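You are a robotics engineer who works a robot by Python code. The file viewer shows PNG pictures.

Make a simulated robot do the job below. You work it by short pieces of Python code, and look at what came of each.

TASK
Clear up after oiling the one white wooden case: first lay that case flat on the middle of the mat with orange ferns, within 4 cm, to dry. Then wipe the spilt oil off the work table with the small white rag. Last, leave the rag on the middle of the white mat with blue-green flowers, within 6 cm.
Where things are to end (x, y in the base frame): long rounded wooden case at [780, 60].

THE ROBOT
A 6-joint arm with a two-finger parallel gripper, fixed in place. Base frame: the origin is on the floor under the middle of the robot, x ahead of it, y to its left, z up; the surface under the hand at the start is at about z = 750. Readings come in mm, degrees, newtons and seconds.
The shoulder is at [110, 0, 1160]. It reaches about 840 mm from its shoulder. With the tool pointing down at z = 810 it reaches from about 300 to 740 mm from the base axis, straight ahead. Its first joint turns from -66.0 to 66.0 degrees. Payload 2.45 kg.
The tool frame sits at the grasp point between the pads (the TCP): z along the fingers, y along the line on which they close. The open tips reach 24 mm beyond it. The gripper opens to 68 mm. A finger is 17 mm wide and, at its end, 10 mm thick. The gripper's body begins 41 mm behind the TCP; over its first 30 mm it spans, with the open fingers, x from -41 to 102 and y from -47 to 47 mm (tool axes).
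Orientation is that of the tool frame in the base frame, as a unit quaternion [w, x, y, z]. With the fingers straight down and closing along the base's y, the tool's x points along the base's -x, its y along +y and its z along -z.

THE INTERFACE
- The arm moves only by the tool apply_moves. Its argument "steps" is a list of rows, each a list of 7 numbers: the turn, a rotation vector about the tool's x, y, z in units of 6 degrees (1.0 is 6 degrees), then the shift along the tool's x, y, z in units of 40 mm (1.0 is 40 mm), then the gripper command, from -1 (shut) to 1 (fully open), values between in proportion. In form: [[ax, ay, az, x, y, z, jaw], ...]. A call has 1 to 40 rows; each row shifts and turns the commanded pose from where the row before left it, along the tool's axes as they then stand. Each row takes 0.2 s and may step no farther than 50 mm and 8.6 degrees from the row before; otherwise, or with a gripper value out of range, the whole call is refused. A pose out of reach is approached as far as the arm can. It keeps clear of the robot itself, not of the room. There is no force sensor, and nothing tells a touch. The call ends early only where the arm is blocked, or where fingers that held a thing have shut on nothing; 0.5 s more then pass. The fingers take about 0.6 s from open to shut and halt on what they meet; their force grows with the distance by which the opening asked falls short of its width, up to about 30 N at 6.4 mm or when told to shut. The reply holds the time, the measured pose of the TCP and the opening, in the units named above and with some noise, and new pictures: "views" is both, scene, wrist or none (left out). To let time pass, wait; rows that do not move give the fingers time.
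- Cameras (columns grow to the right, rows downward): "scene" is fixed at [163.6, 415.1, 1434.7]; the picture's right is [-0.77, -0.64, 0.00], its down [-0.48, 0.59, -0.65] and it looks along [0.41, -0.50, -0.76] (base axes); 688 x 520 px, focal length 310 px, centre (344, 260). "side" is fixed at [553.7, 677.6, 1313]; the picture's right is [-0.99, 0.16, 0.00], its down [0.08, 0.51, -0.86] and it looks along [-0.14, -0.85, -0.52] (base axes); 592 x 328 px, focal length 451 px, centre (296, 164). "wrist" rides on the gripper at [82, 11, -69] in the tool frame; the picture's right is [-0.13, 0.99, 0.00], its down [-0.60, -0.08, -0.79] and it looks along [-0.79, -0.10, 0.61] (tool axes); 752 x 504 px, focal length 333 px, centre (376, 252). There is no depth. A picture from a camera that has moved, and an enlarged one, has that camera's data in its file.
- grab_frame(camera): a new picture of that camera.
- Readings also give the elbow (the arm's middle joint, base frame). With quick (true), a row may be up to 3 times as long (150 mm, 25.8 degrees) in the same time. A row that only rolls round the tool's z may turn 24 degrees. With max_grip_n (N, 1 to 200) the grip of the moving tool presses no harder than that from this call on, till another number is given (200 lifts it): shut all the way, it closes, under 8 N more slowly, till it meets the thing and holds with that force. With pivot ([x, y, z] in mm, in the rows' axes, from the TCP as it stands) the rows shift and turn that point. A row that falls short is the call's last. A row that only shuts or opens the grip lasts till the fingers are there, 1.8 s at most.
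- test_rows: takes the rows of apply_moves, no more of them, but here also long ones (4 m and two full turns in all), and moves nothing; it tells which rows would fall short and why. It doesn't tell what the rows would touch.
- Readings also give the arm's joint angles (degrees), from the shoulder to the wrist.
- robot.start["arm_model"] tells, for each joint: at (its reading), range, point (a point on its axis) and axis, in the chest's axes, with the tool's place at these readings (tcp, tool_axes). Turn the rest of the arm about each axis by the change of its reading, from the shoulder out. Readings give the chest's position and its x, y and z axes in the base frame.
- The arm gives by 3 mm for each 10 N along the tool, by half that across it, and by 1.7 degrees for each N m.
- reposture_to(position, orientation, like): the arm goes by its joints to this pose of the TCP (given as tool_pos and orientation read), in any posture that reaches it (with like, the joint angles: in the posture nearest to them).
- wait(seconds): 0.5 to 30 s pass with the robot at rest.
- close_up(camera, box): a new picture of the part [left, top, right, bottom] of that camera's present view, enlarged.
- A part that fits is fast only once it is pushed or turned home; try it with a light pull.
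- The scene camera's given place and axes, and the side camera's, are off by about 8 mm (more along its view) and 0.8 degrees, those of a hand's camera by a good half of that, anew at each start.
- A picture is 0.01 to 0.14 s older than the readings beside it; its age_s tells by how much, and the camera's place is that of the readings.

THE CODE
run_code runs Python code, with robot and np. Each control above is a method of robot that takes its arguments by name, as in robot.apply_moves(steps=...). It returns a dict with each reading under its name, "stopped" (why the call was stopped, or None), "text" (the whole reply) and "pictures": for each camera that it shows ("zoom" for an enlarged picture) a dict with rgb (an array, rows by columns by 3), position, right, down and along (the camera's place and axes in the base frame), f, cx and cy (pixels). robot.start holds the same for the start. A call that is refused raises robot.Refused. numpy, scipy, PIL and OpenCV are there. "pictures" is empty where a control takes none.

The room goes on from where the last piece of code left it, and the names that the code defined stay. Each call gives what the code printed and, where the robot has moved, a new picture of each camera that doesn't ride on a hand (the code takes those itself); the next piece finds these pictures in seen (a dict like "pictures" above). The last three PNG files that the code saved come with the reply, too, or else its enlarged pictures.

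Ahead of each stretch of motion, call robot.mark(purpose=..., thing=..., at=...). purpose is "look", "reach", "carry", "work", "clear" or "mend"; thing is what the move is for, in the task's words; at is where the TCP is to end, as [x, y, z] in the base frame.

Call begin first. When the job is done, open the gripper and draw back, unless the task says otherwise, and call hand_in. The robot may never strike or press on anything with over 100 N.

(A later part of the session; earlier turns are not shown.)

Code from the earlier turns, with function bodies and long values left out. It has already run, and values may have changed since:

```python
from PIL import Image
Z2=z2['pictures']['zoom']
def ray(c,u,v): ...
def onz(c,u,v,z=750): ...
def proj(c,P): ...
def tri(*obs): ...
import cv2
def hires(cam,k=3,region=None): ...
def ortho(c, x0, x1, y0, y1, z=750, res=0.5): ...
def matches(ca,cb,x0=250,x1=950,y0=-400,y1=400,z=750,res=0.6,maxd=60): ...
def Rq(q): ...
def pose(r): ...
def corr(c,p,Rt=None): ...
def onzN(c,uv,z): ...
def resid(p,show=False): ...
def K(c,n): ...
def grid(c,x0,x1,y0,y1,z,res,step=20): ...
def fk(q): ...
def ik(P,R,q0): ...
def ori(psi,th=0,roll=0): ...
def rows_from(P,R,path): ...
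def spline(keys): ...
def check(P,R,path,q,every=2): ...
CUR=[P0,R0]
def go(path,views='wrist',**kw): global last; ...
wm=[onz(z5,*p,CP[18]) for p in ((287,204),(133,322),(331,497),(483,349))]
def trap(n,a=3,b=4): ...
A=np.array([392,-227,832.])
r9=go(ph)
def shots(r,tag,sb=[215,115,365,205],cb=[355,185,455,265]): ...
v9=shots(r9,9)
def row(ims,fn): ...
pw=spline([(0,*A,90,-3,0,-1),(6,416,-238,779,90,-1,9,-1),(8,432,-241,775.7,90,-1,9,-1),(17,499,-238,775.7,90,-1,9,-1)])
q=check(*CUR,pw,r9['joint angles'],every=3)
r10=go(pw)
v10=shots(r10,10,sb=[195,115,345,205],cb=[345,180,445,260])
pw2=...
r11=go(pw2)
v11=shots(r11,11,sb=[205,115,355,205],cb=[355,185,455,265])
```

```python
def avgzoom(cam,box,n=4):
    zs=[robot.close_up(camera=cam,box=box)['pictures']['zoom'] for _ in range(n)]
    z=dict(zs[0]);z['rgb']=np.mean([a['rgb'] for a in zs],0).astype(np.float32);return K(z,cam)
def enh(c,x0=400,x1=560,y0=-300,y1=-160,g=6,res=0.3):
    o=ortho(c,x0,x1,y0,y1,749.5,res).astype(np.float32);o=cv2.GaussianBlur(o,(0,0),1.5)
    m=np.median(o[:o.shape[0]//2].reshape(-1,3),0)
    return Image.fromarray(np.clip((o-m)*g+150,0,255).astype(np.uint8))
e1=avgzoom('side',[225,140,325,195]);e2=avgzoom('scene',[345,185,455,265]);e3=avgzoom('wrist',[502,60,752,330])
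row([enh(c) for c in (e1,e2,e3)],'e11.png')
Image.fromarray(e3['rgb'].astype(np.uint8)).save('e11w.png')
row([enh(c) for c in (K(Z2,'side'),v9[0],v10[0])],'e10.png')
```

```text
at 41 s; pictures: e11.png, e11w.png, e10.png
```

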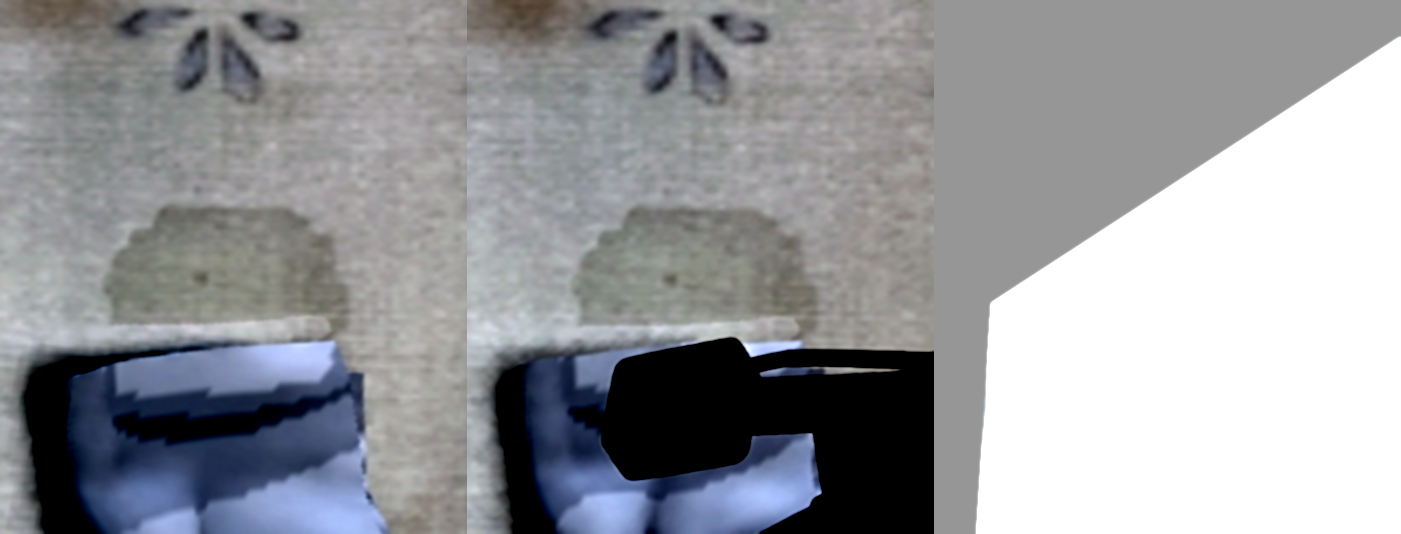

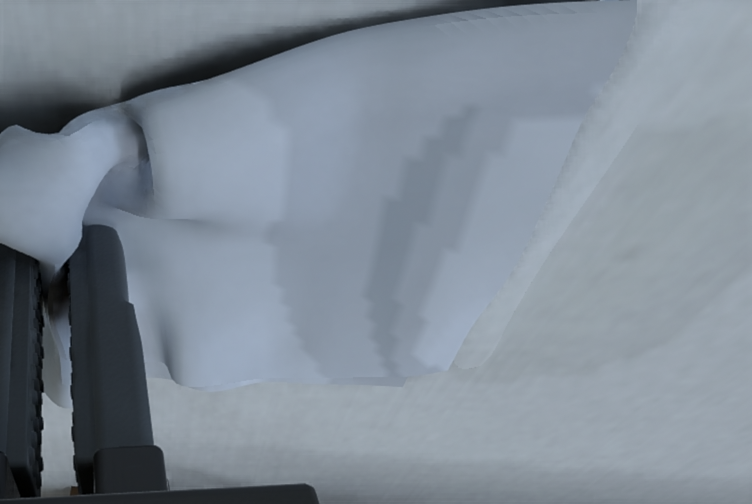

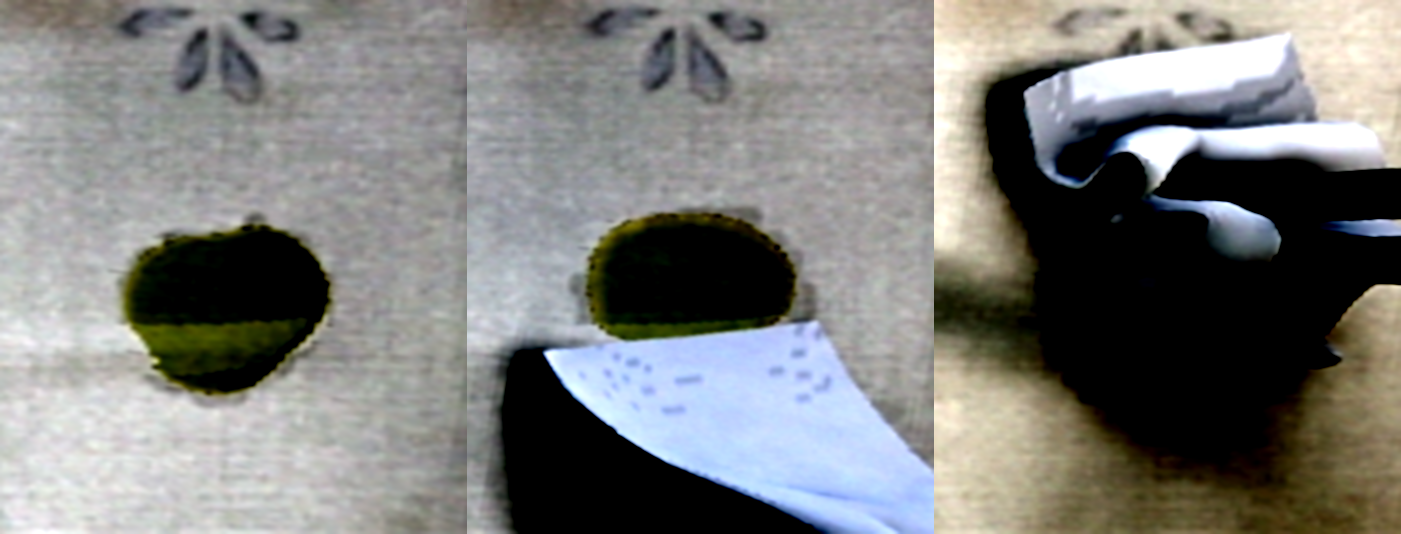

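```python
pw3=spline([(0,368,-222,776.5,90,-1,9,-1),(6,425,-226,777,90,-1,9,-1),(17,505,-230,777.5,90,-1,9,-1),(22,538,-252,778,90,-1,9,-1)])
robot.mark(purpose='work',thing='spilt oil',at=[538.,-252.,778.])
r12=go(pw3)
v12=shots(r12,12,sb=[195,115,345,205],cb=[345,180,445,260])
e1=avgzoom('side',[225,140,345,200]);e2=avgzoom('scene',[345,185,465,275])
row([enh(c,x0=330) for c in (e1,e2)],'e12.png')
```

```text
time: 46.1
tool_pos: [538.9, -250.6, 778.4]
orientation: [-0.052, 0.705, 0.705, -0.061]
finger_gap: 6.0
joint angles: [28.5, 72.6, 0.0, 74.8, -7.9, 40.5, 67.8]
elbow: [382.3, -149.7, 1225.6]
joints allow a turn about the tool's z of: [100.0, -240.0]
chest position: [109.5, 0.3, 1160.5]
chest axes: [[1.0, 0.0, 0.0001], [0.0, 1.0, 0.0], [-0.0001, 0.0, 1.0]]
stopped None err [0.9 1.4 0.4] [0.27 0.16 0.06]
at 46 s; pictures: scene, side, s12.png, c12.png, e12.png
```

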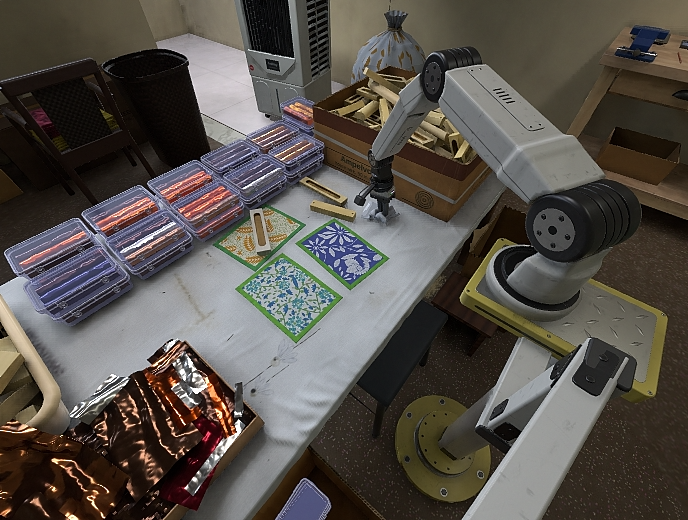

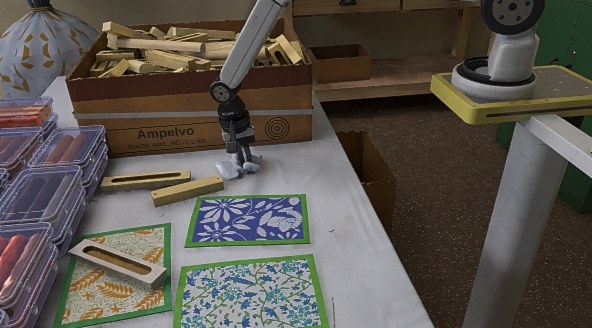

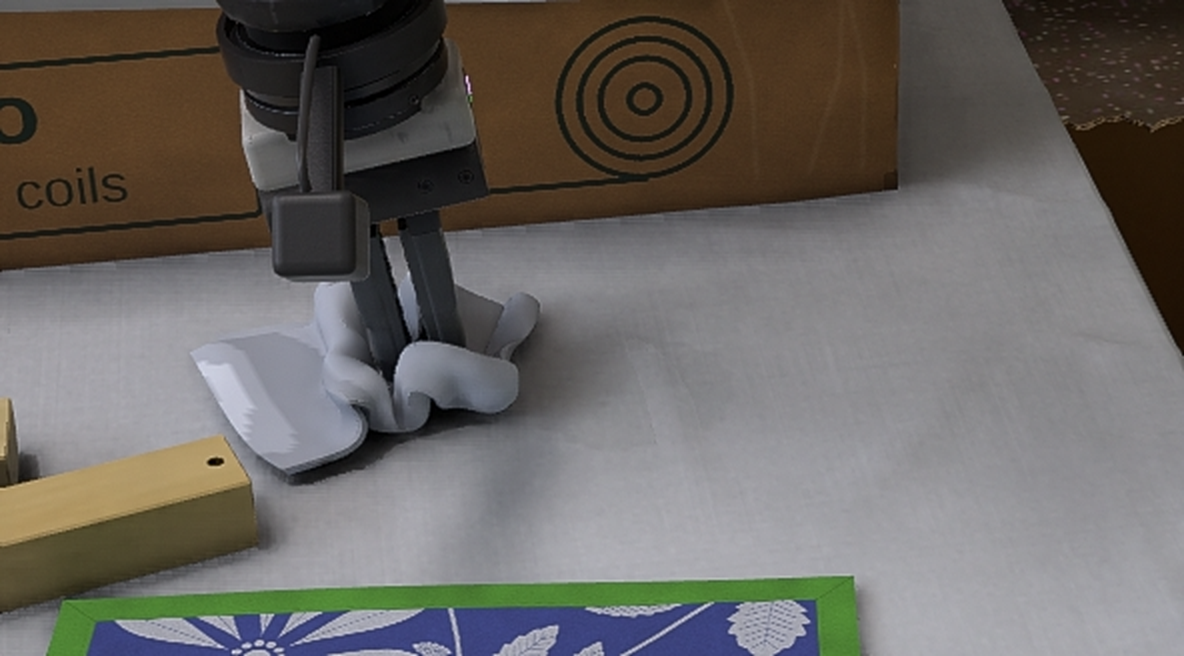

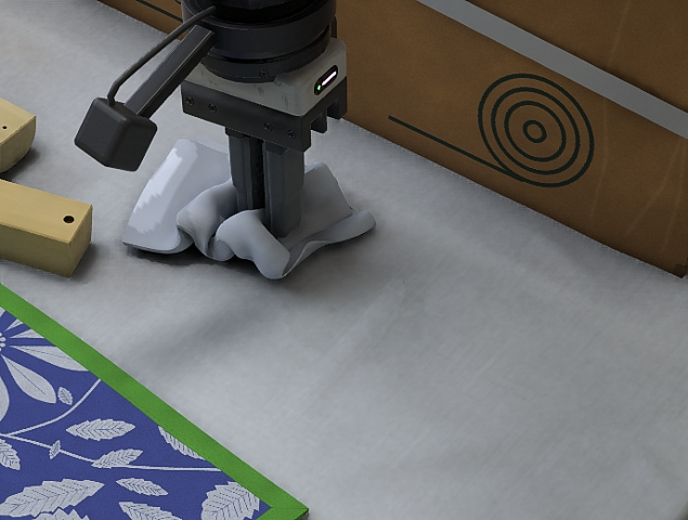

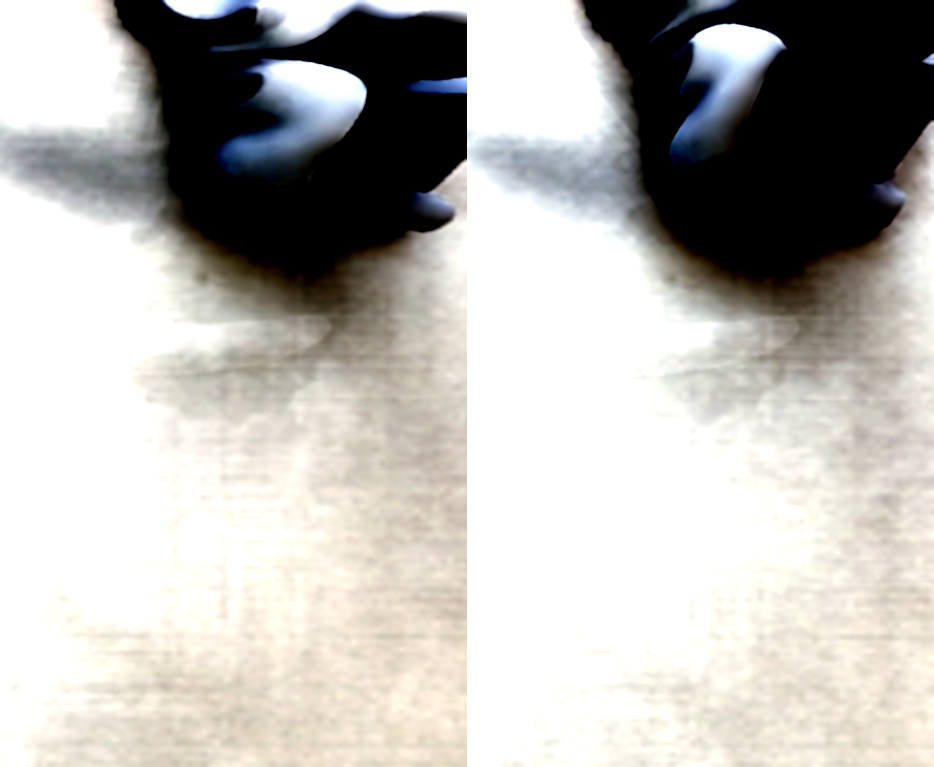

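```python
def flat(c,x0=400,x1=540,y0=-300,y1=-160,res=0.35,g=1800):
    o=ortho(c,x0,x1,y0,y1,749.5,res).astype(np.float32).mean(2);L=np.log(o+1)
    d=cv2.GaussianBlur(L,(0,0),2)-cv2.GaussianBlur(L,(0,0),20)
    return Image.fromarray(np.clip(d*g+128,0,255).astype(np.uint8)).convert('RGB')
row([flat(c) for c in (v10[0],v11[0],v12[0])],'f12.png')
def prof(c,x0,x1,y0,y1,ax):
    o=ortho(c,x0,x1,y0,y1,749.5,0.5).astype(np.float32).mean(2).mean(ax);return o[:len(o)//4*4].reshape(-1,4).mean(1)
np.set_printoptions(precision=1,linewidth=200)
for c in (v10[0],v11[0],v12[0]):
    print(prof(c,452,474,-235,-205,1),prof(c,466,480,-204,-180,0))
```

```text
[101.5  99.   89.5  85.7  82.7  78.   73.2  72.5  77.9  82.6  84.6] [135.9 135.4 133.1 131.5 128.7 122.2 115.8 102.9  93.8  85.9  80.1  65.3]
[159.8 161.1 160.3 161.2 162.2 165.8 171.1 165.5 157.  151.5 161.2] [165.  164.7 164.7 165.2 165.4 163.9 160.7 157.6 158.2 158.8 158.8 158.5]
[129.1 131.4 132.6 134.7 136.5 138.8 141.8 141.7 140.4 137.5 133.5] [155.2 154.5 154.  153.9 153.4 151.8 148.7 145.8 145.4 145.3 144.5 143.7]
at 46 s; pictures: f12.png
```

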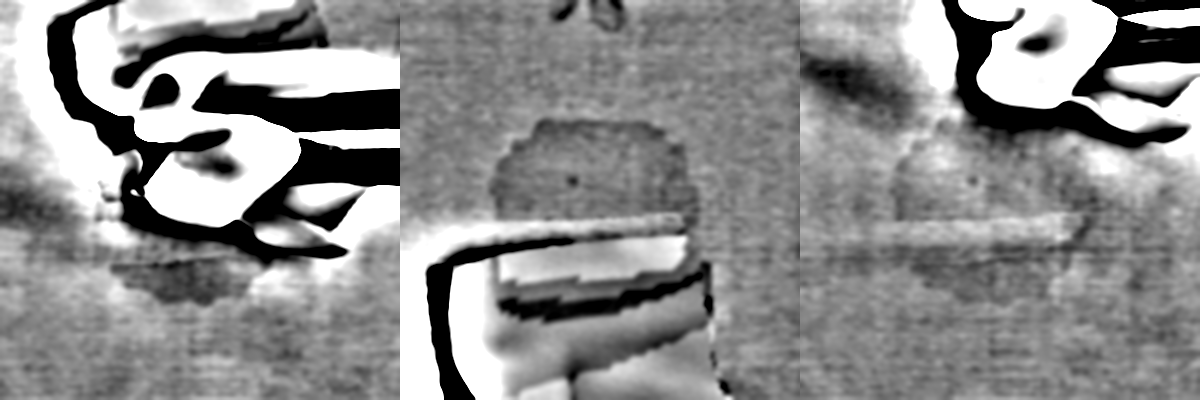

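```python
B=np.array([562,153,872.])
pk=spline([(0,538,-252,778,90,-1,9,-1),(5,536,-240,880,90,-1,8,-1),(8,541,-170,903,90,-1,6,-1),(16,561,100,900,90,0,2,-1),(20,*B,90,0,0,-1)])
q=check(*CUR,pk,r12['joint angles'],every=4)
robot.mark(purpose='carry',thing='small white rag',at=[532.,153.,783.])
r13=go(pk)
v13=shots(r13,13,sb=[140,170,360,328],cb=[230,210,370,345])
```

```text
n 20 max turn 0.7615799999999999 max shift 39.6990772003582
0 [ 538. -251.  787.] [29. 71.  0. 76. -8. 40. 68.] 0.0
4 [ 536. -240.  880.] [28. 56.  0. 87. -7. 44. 67.] 0.0
8 [ 543. -140.  903.] [17. 49.  0. 98. -4. 39. 76.] 0.0
12 [556.  12. 902.] [ -2.  47.   0. 101.  -0.  35.  92.] 0.0
16 [561. 118. 895.] [-15.  50.   0.  97.   1.  34. 104.] 0.0
19 [562. 153. 872.] [-19.  54.   0.  95.   0.  32. 109.] 0.0
time: 50.5
tool_pos: [562.7, 154.3, 869.4]
orientation: [-0.002, 0.707, 0.708, -0.002]
finger_gap: 6.0
joint angles: [-18.8, 54.1, 0.0, 94.0, 0.2, 32.2, 108.6]
elbow: [370.8, 88.5, 1321.8]
joints allow a turn about the tool's z of: [60.0, -280.0]
chest position: [109.6, 0.2, 1160.5]
chest axes: [[1.0, 0.0, 0.0], [0.0, 1.0, 0.0], [0.0, 0.0, 1.0]]
stopped None err [ 0.7  1.3 -2.6] [0.  0.3 0.1]
at 51 s; pictures: scene, side, w13.png, s13.png, c13.png
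```

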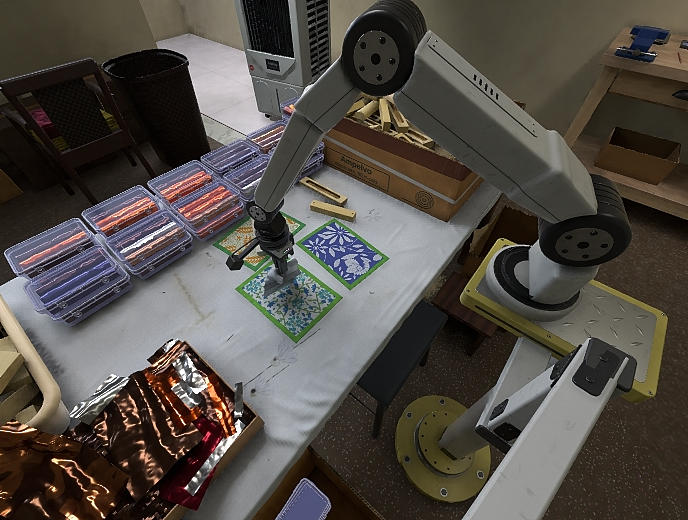

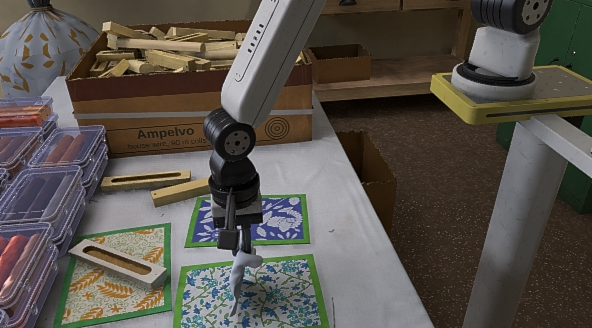

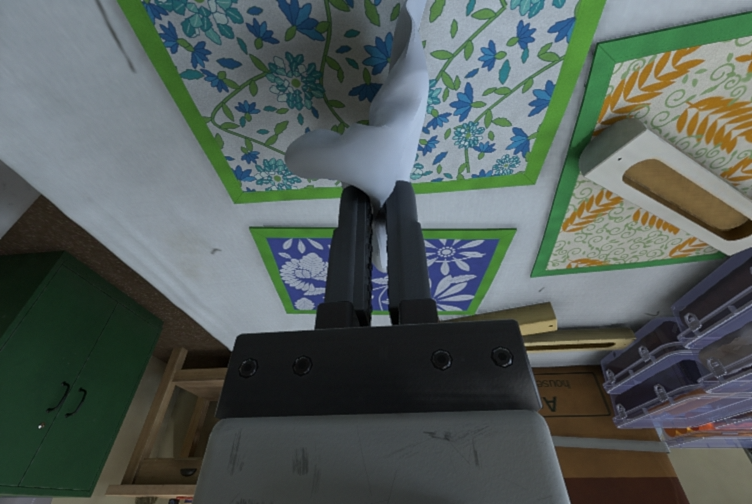

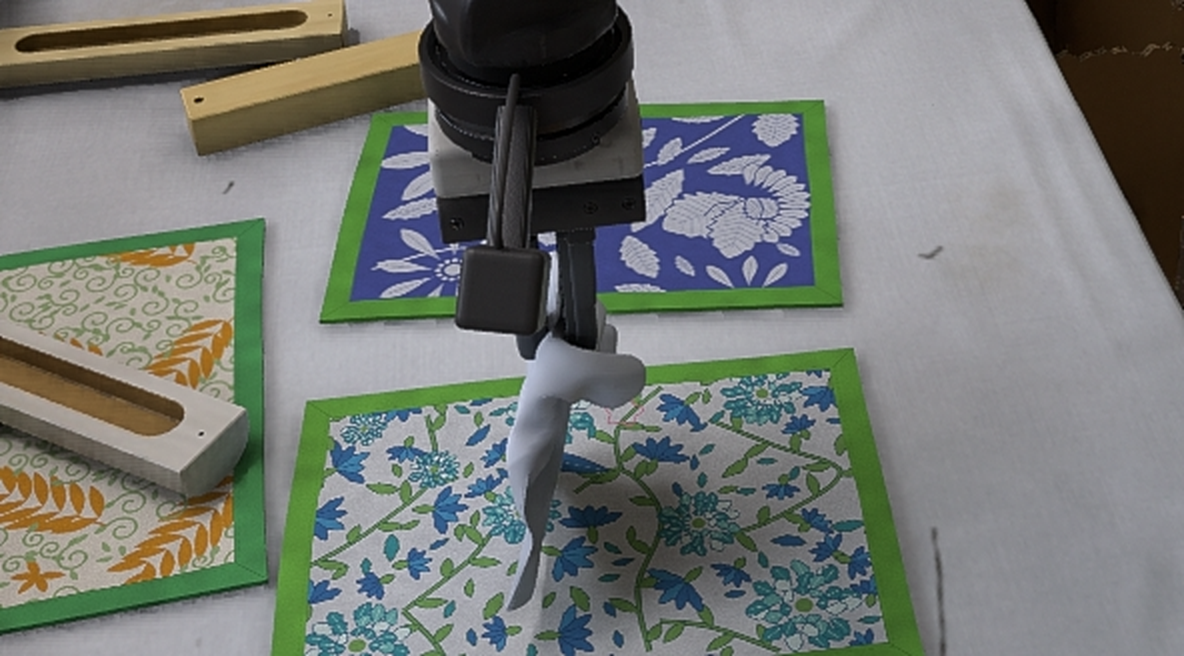

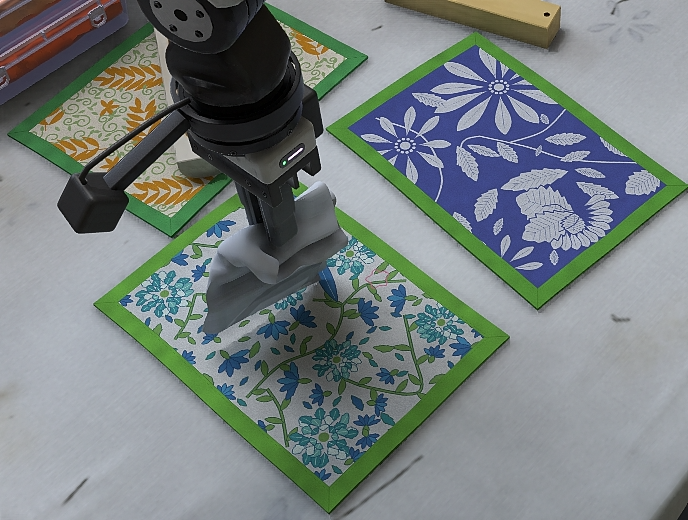

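```python
print(tri((v13[0],510/2,609/2),(v13[1],205,334)))
e1=avgzoom('side',[195,135,345,205]);e2=avgzoom('scene',[345,185,465,275])
Image.fromarray(e1['rgb'].astype(np.uint8)).resize((1184,656),Image.LANCZOS).save('e13.png')
row([flat(c,x0=320,x1=660,y0=-340,y1=-130,res=0.5) for c in (e1,e2)],'f13.png')
print(prof(e1,466,480,-204,-180,0))
H13=hires('scene',3,(0,130,540,480))
Image.fromarray(ortho(K(H13,'scene'),270,1000,-400,650,750,0.9)).save('o13.png')
```

```text
(array([587.9, 209.8, 769.7]), [1.0, 1.0])
[171.4 171.1 171.1 171.6 171.8 171.6 169.9 168.6 169.5 169.9 169.6 169.2]
at 51 s; pictures: e13.png, f13.png, o13.png
```

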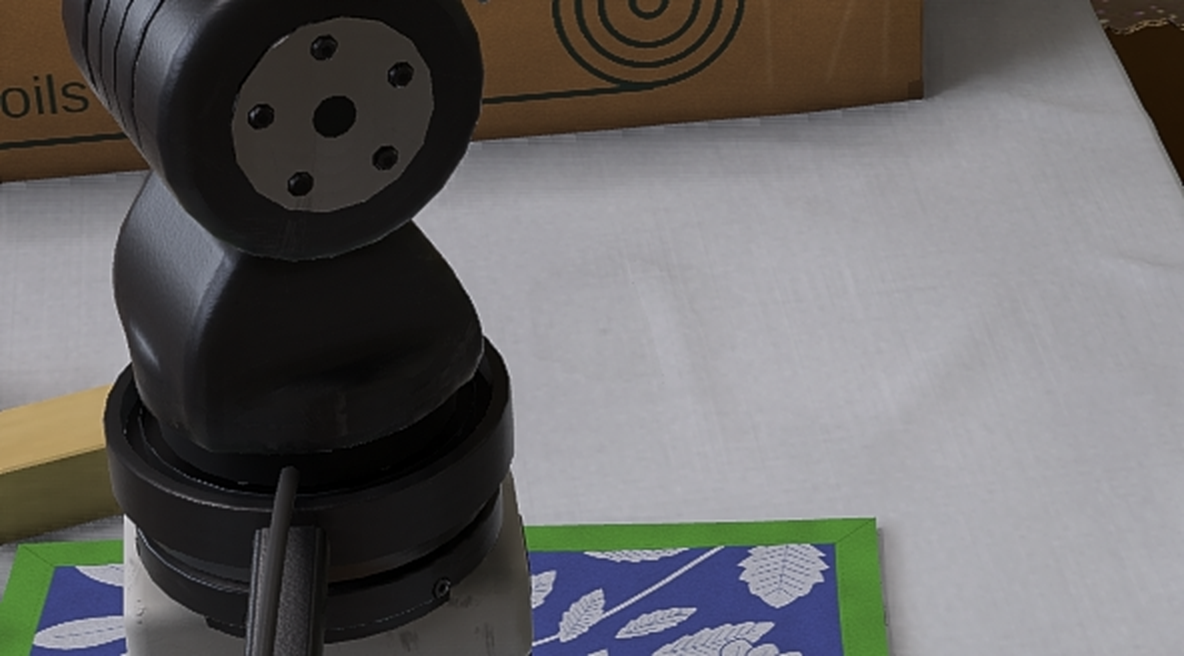

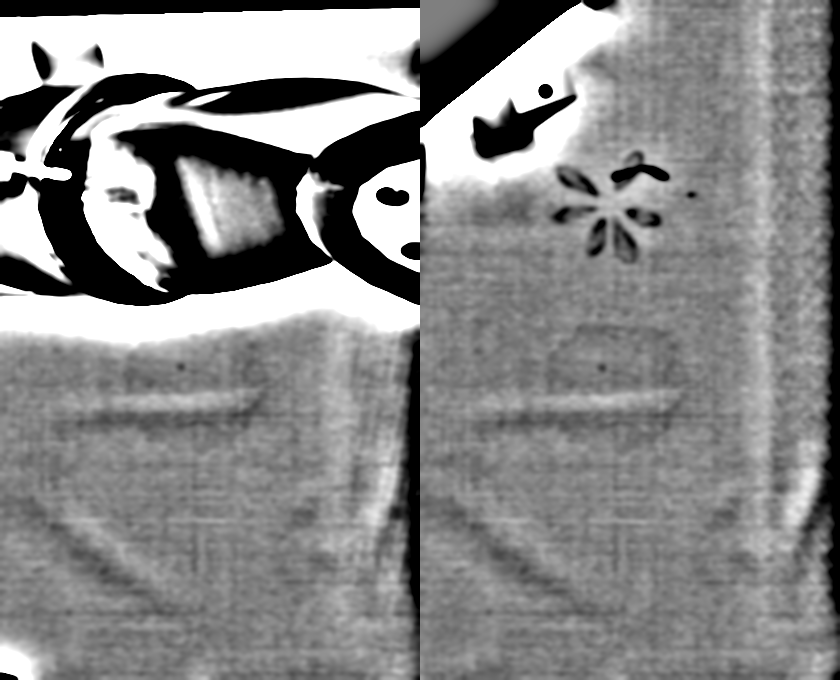

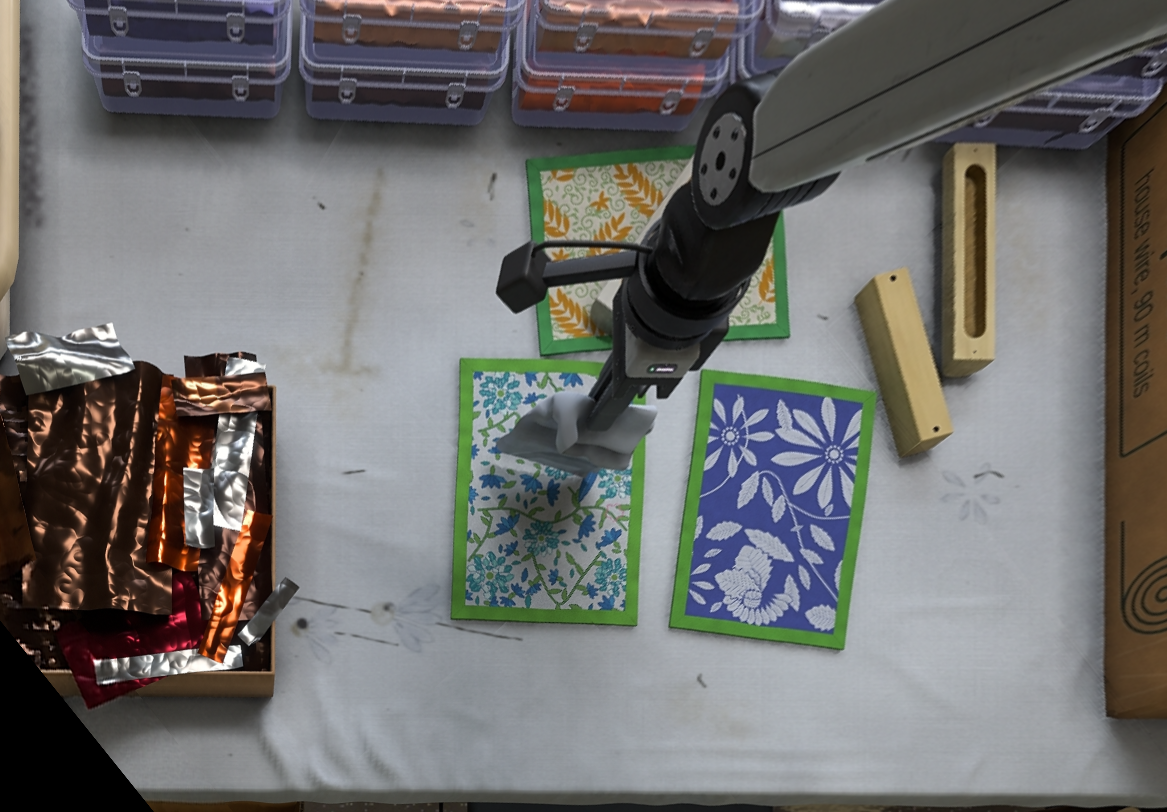

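```python
E=np.array([533,152,788.])
pl=spline([(0,*B,90,0,0,-1),(3,558,153,848,90,0,0,-1),(6,540,152,812,90,0,0,-1),(10,*E,90,0,0,-1)])
robot.mark(purpose='carry',thing='small white rag',at=[float(v) for v in E])
r14=go(pl,views='none')
robot.mark(purpose='clear',thing='small white rag',at=[490.,165.,930.])
J3=56/34-1
pm=[(CUR[0],CUR[1],J3)]+spline([(0,*E,90,0,0,J3),(4,532,152,838,90,0,0,1),(11,490,165,930,90,0,0,1)])
r15=go(pm)
v15=shots(r15,15,sb=[40,170,360,328],cb=[200,195,370,345])
```

```text
time: 53.5
tool_pos: [533.5, 151.8, 787.4]
orientation: [-0.001, 0.707, 0.708, -0.001]
finger_gap: 6.0
joint angles: [-19.8, 64.0, 0.0, 94.2, 0.3, 22.0, 109.4]
elbow: [392.1, 100.9, 1272.3]
joints allow a turn about the tool's z of: [60.0, -280.0]
chest position: [109.6, 0.2, 1160.5]
chest axes: [[1.0, 0.0, 0.0], [0.0, 1.0, 0.0], [0.0, 0.0, 1.0]]
stopped None err [ 0.5 -0.2 -0.6] [0.  0.2 0.1]
time: 56.7
tool_pos: [489.8, 165.8, 929.1]
orientation: [-0.001, 0.707, 0.708, -0.001]
finger_gap: 66.2
joint angles: [-23.6, 38.5, 0.0, 111.6, 0.2, 30.0, 113.4]
elbow: [312.4, 90.0, 1389.8]
joints allow a turn about the tool's z of: [60.0, -280.0]
chest position: [109.6, 0.2, 1160.5]
chest axes: [[1.0, 0.0, 0.0], [0.0, 1.0, 0.0], [0.0, 0.0, 1.0]]
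stopped None err [-0.2  0.8 -0.9] [0.  0.2 0.1]
at 57 s; pictures: scene, side, w15.png, s15.png, c15.png
```

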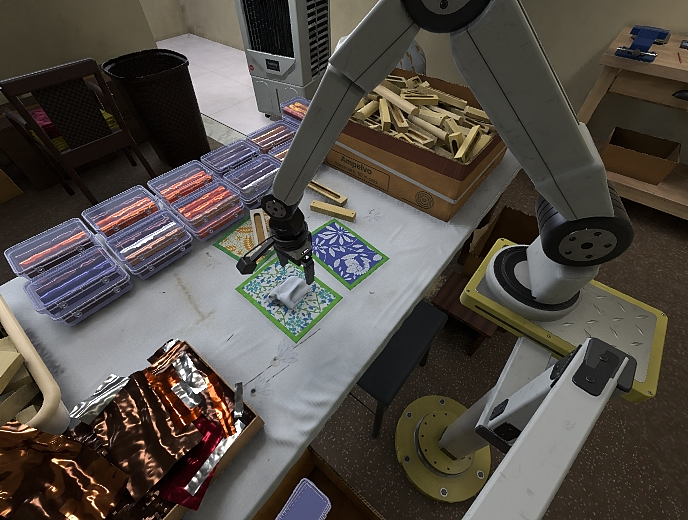

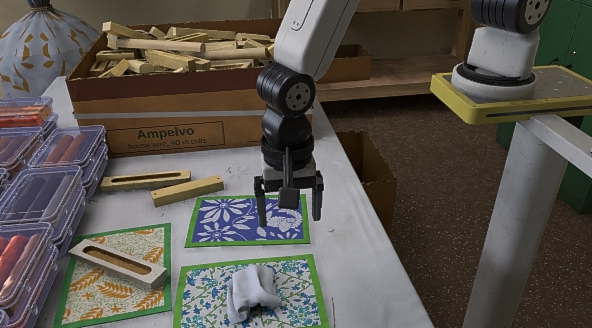

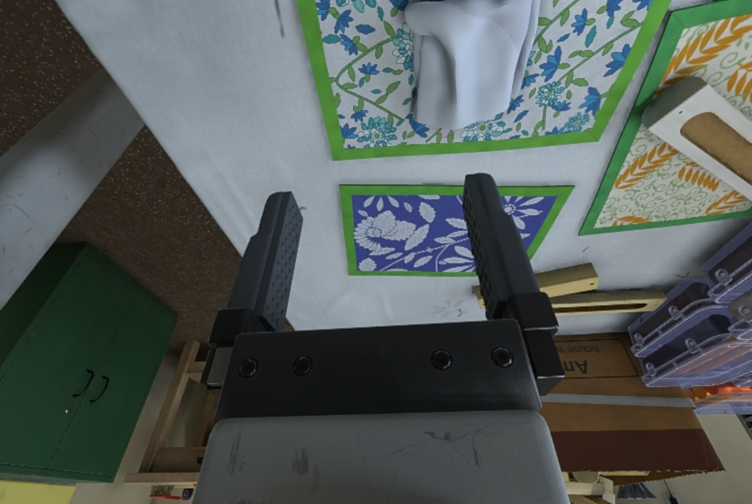

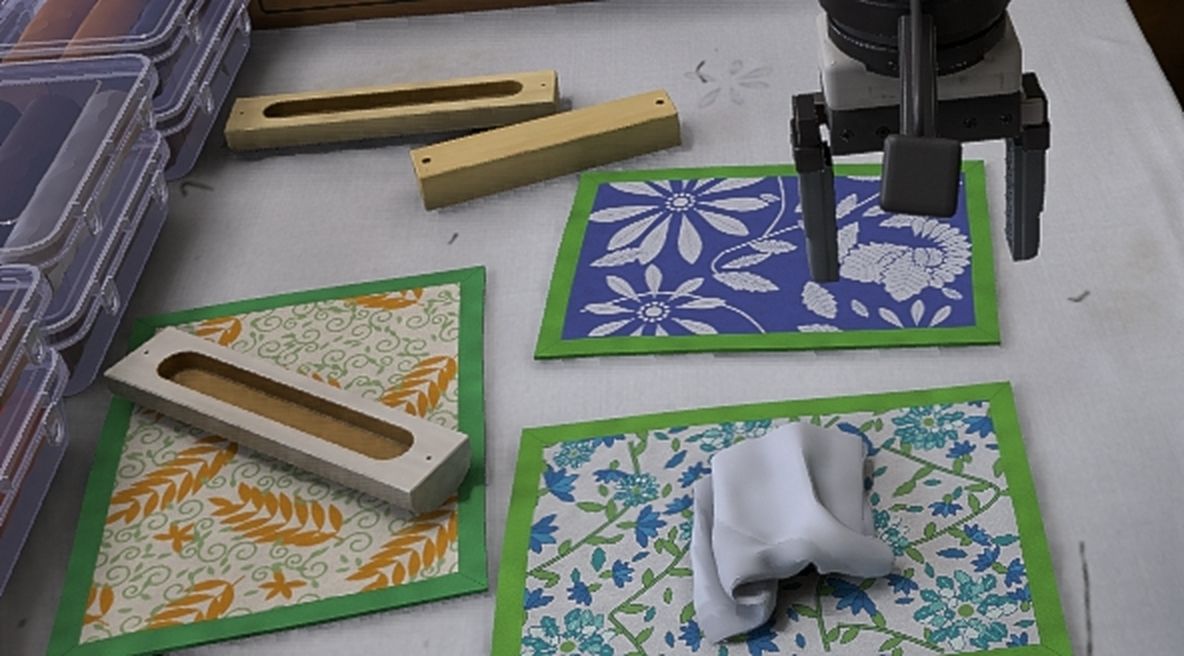

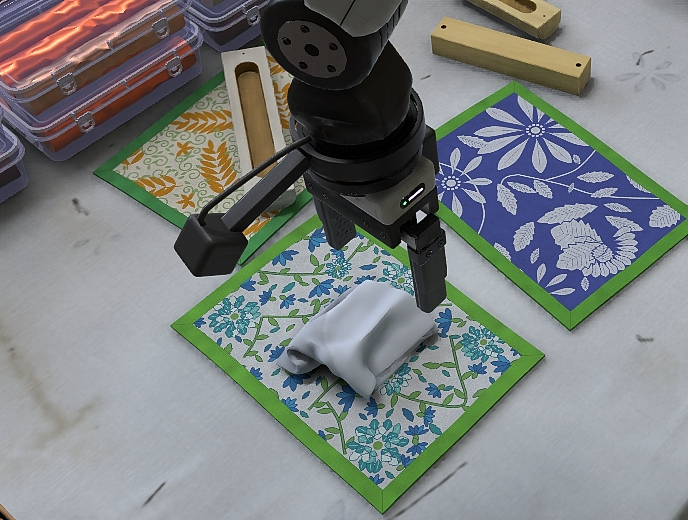

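```python
s,c,w=v15
h1=onz(s,147/2,352.5/2,775);h2=onz(s,428.5/2,457.5/2,775);print('case',(h1+h2)/2,'far hole',tri((s,147/2,352.5/2),(c,242,54)))
poly=[(797,421),(863,437),(868,540),(893,570),(810,575),(770,620),(712,641),(695,600),(695,485),(712,455)]
pp=np.array([onz(s,u/2,v/2,762)[:2] for u,v in poly],np.float32);m=cv2.moments(pp);print('rag',m['m10']/m['m00'],m['m01']/m['m00'],'mat',np.mean(wm,0))
print('block hole',onz(s,660/2,102/2,772.6),'case2 hole',onz(s,545/2,84/2,769.4))
e2=avgzoom('scene',[345,185,465,275]);Image.fromarray(e2['rgb'].astype(np.uint8)).save('end.png')
flat(e2,x0=320,x1=660,y0=-340,y1=-130,res=0.5).save('endf.png')
```

```text
case [776.3  57.7 775. ] far hole (array([846.4,  11. , 775.7]), [0.0, 0.0])
rag 554.0863841162314 154.1069110076778 mat [557.1 156.9 751.3]
block hole [ 599.2 -172.5  772.6] case2 hole [ 668.3 -210.4  769.4]
at 57 s; pictures: end.png, endf.png
```

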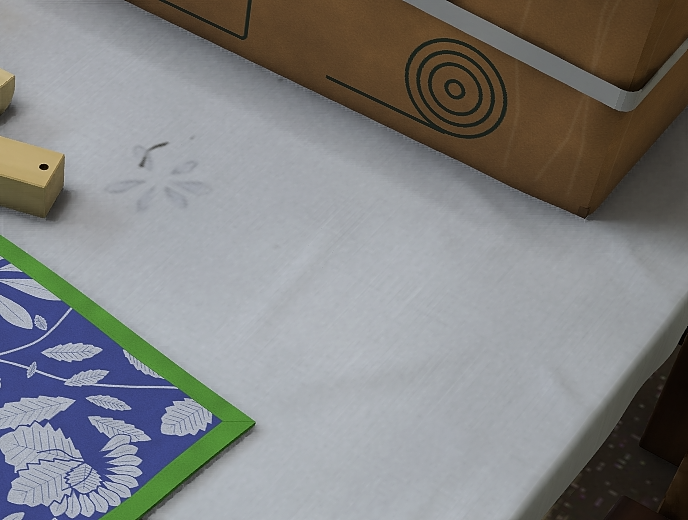

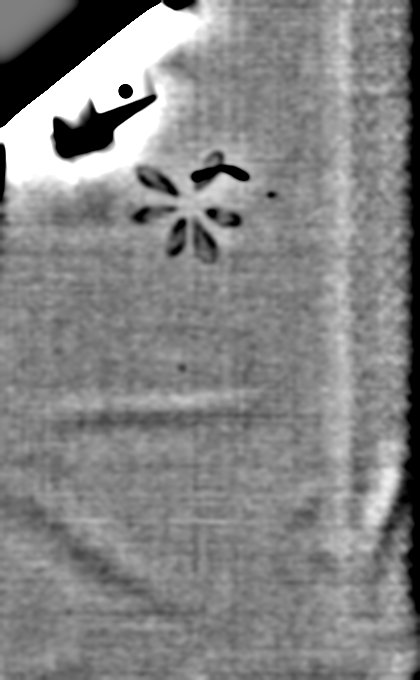

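Request:
hand_in()

```text
Handed in.
```

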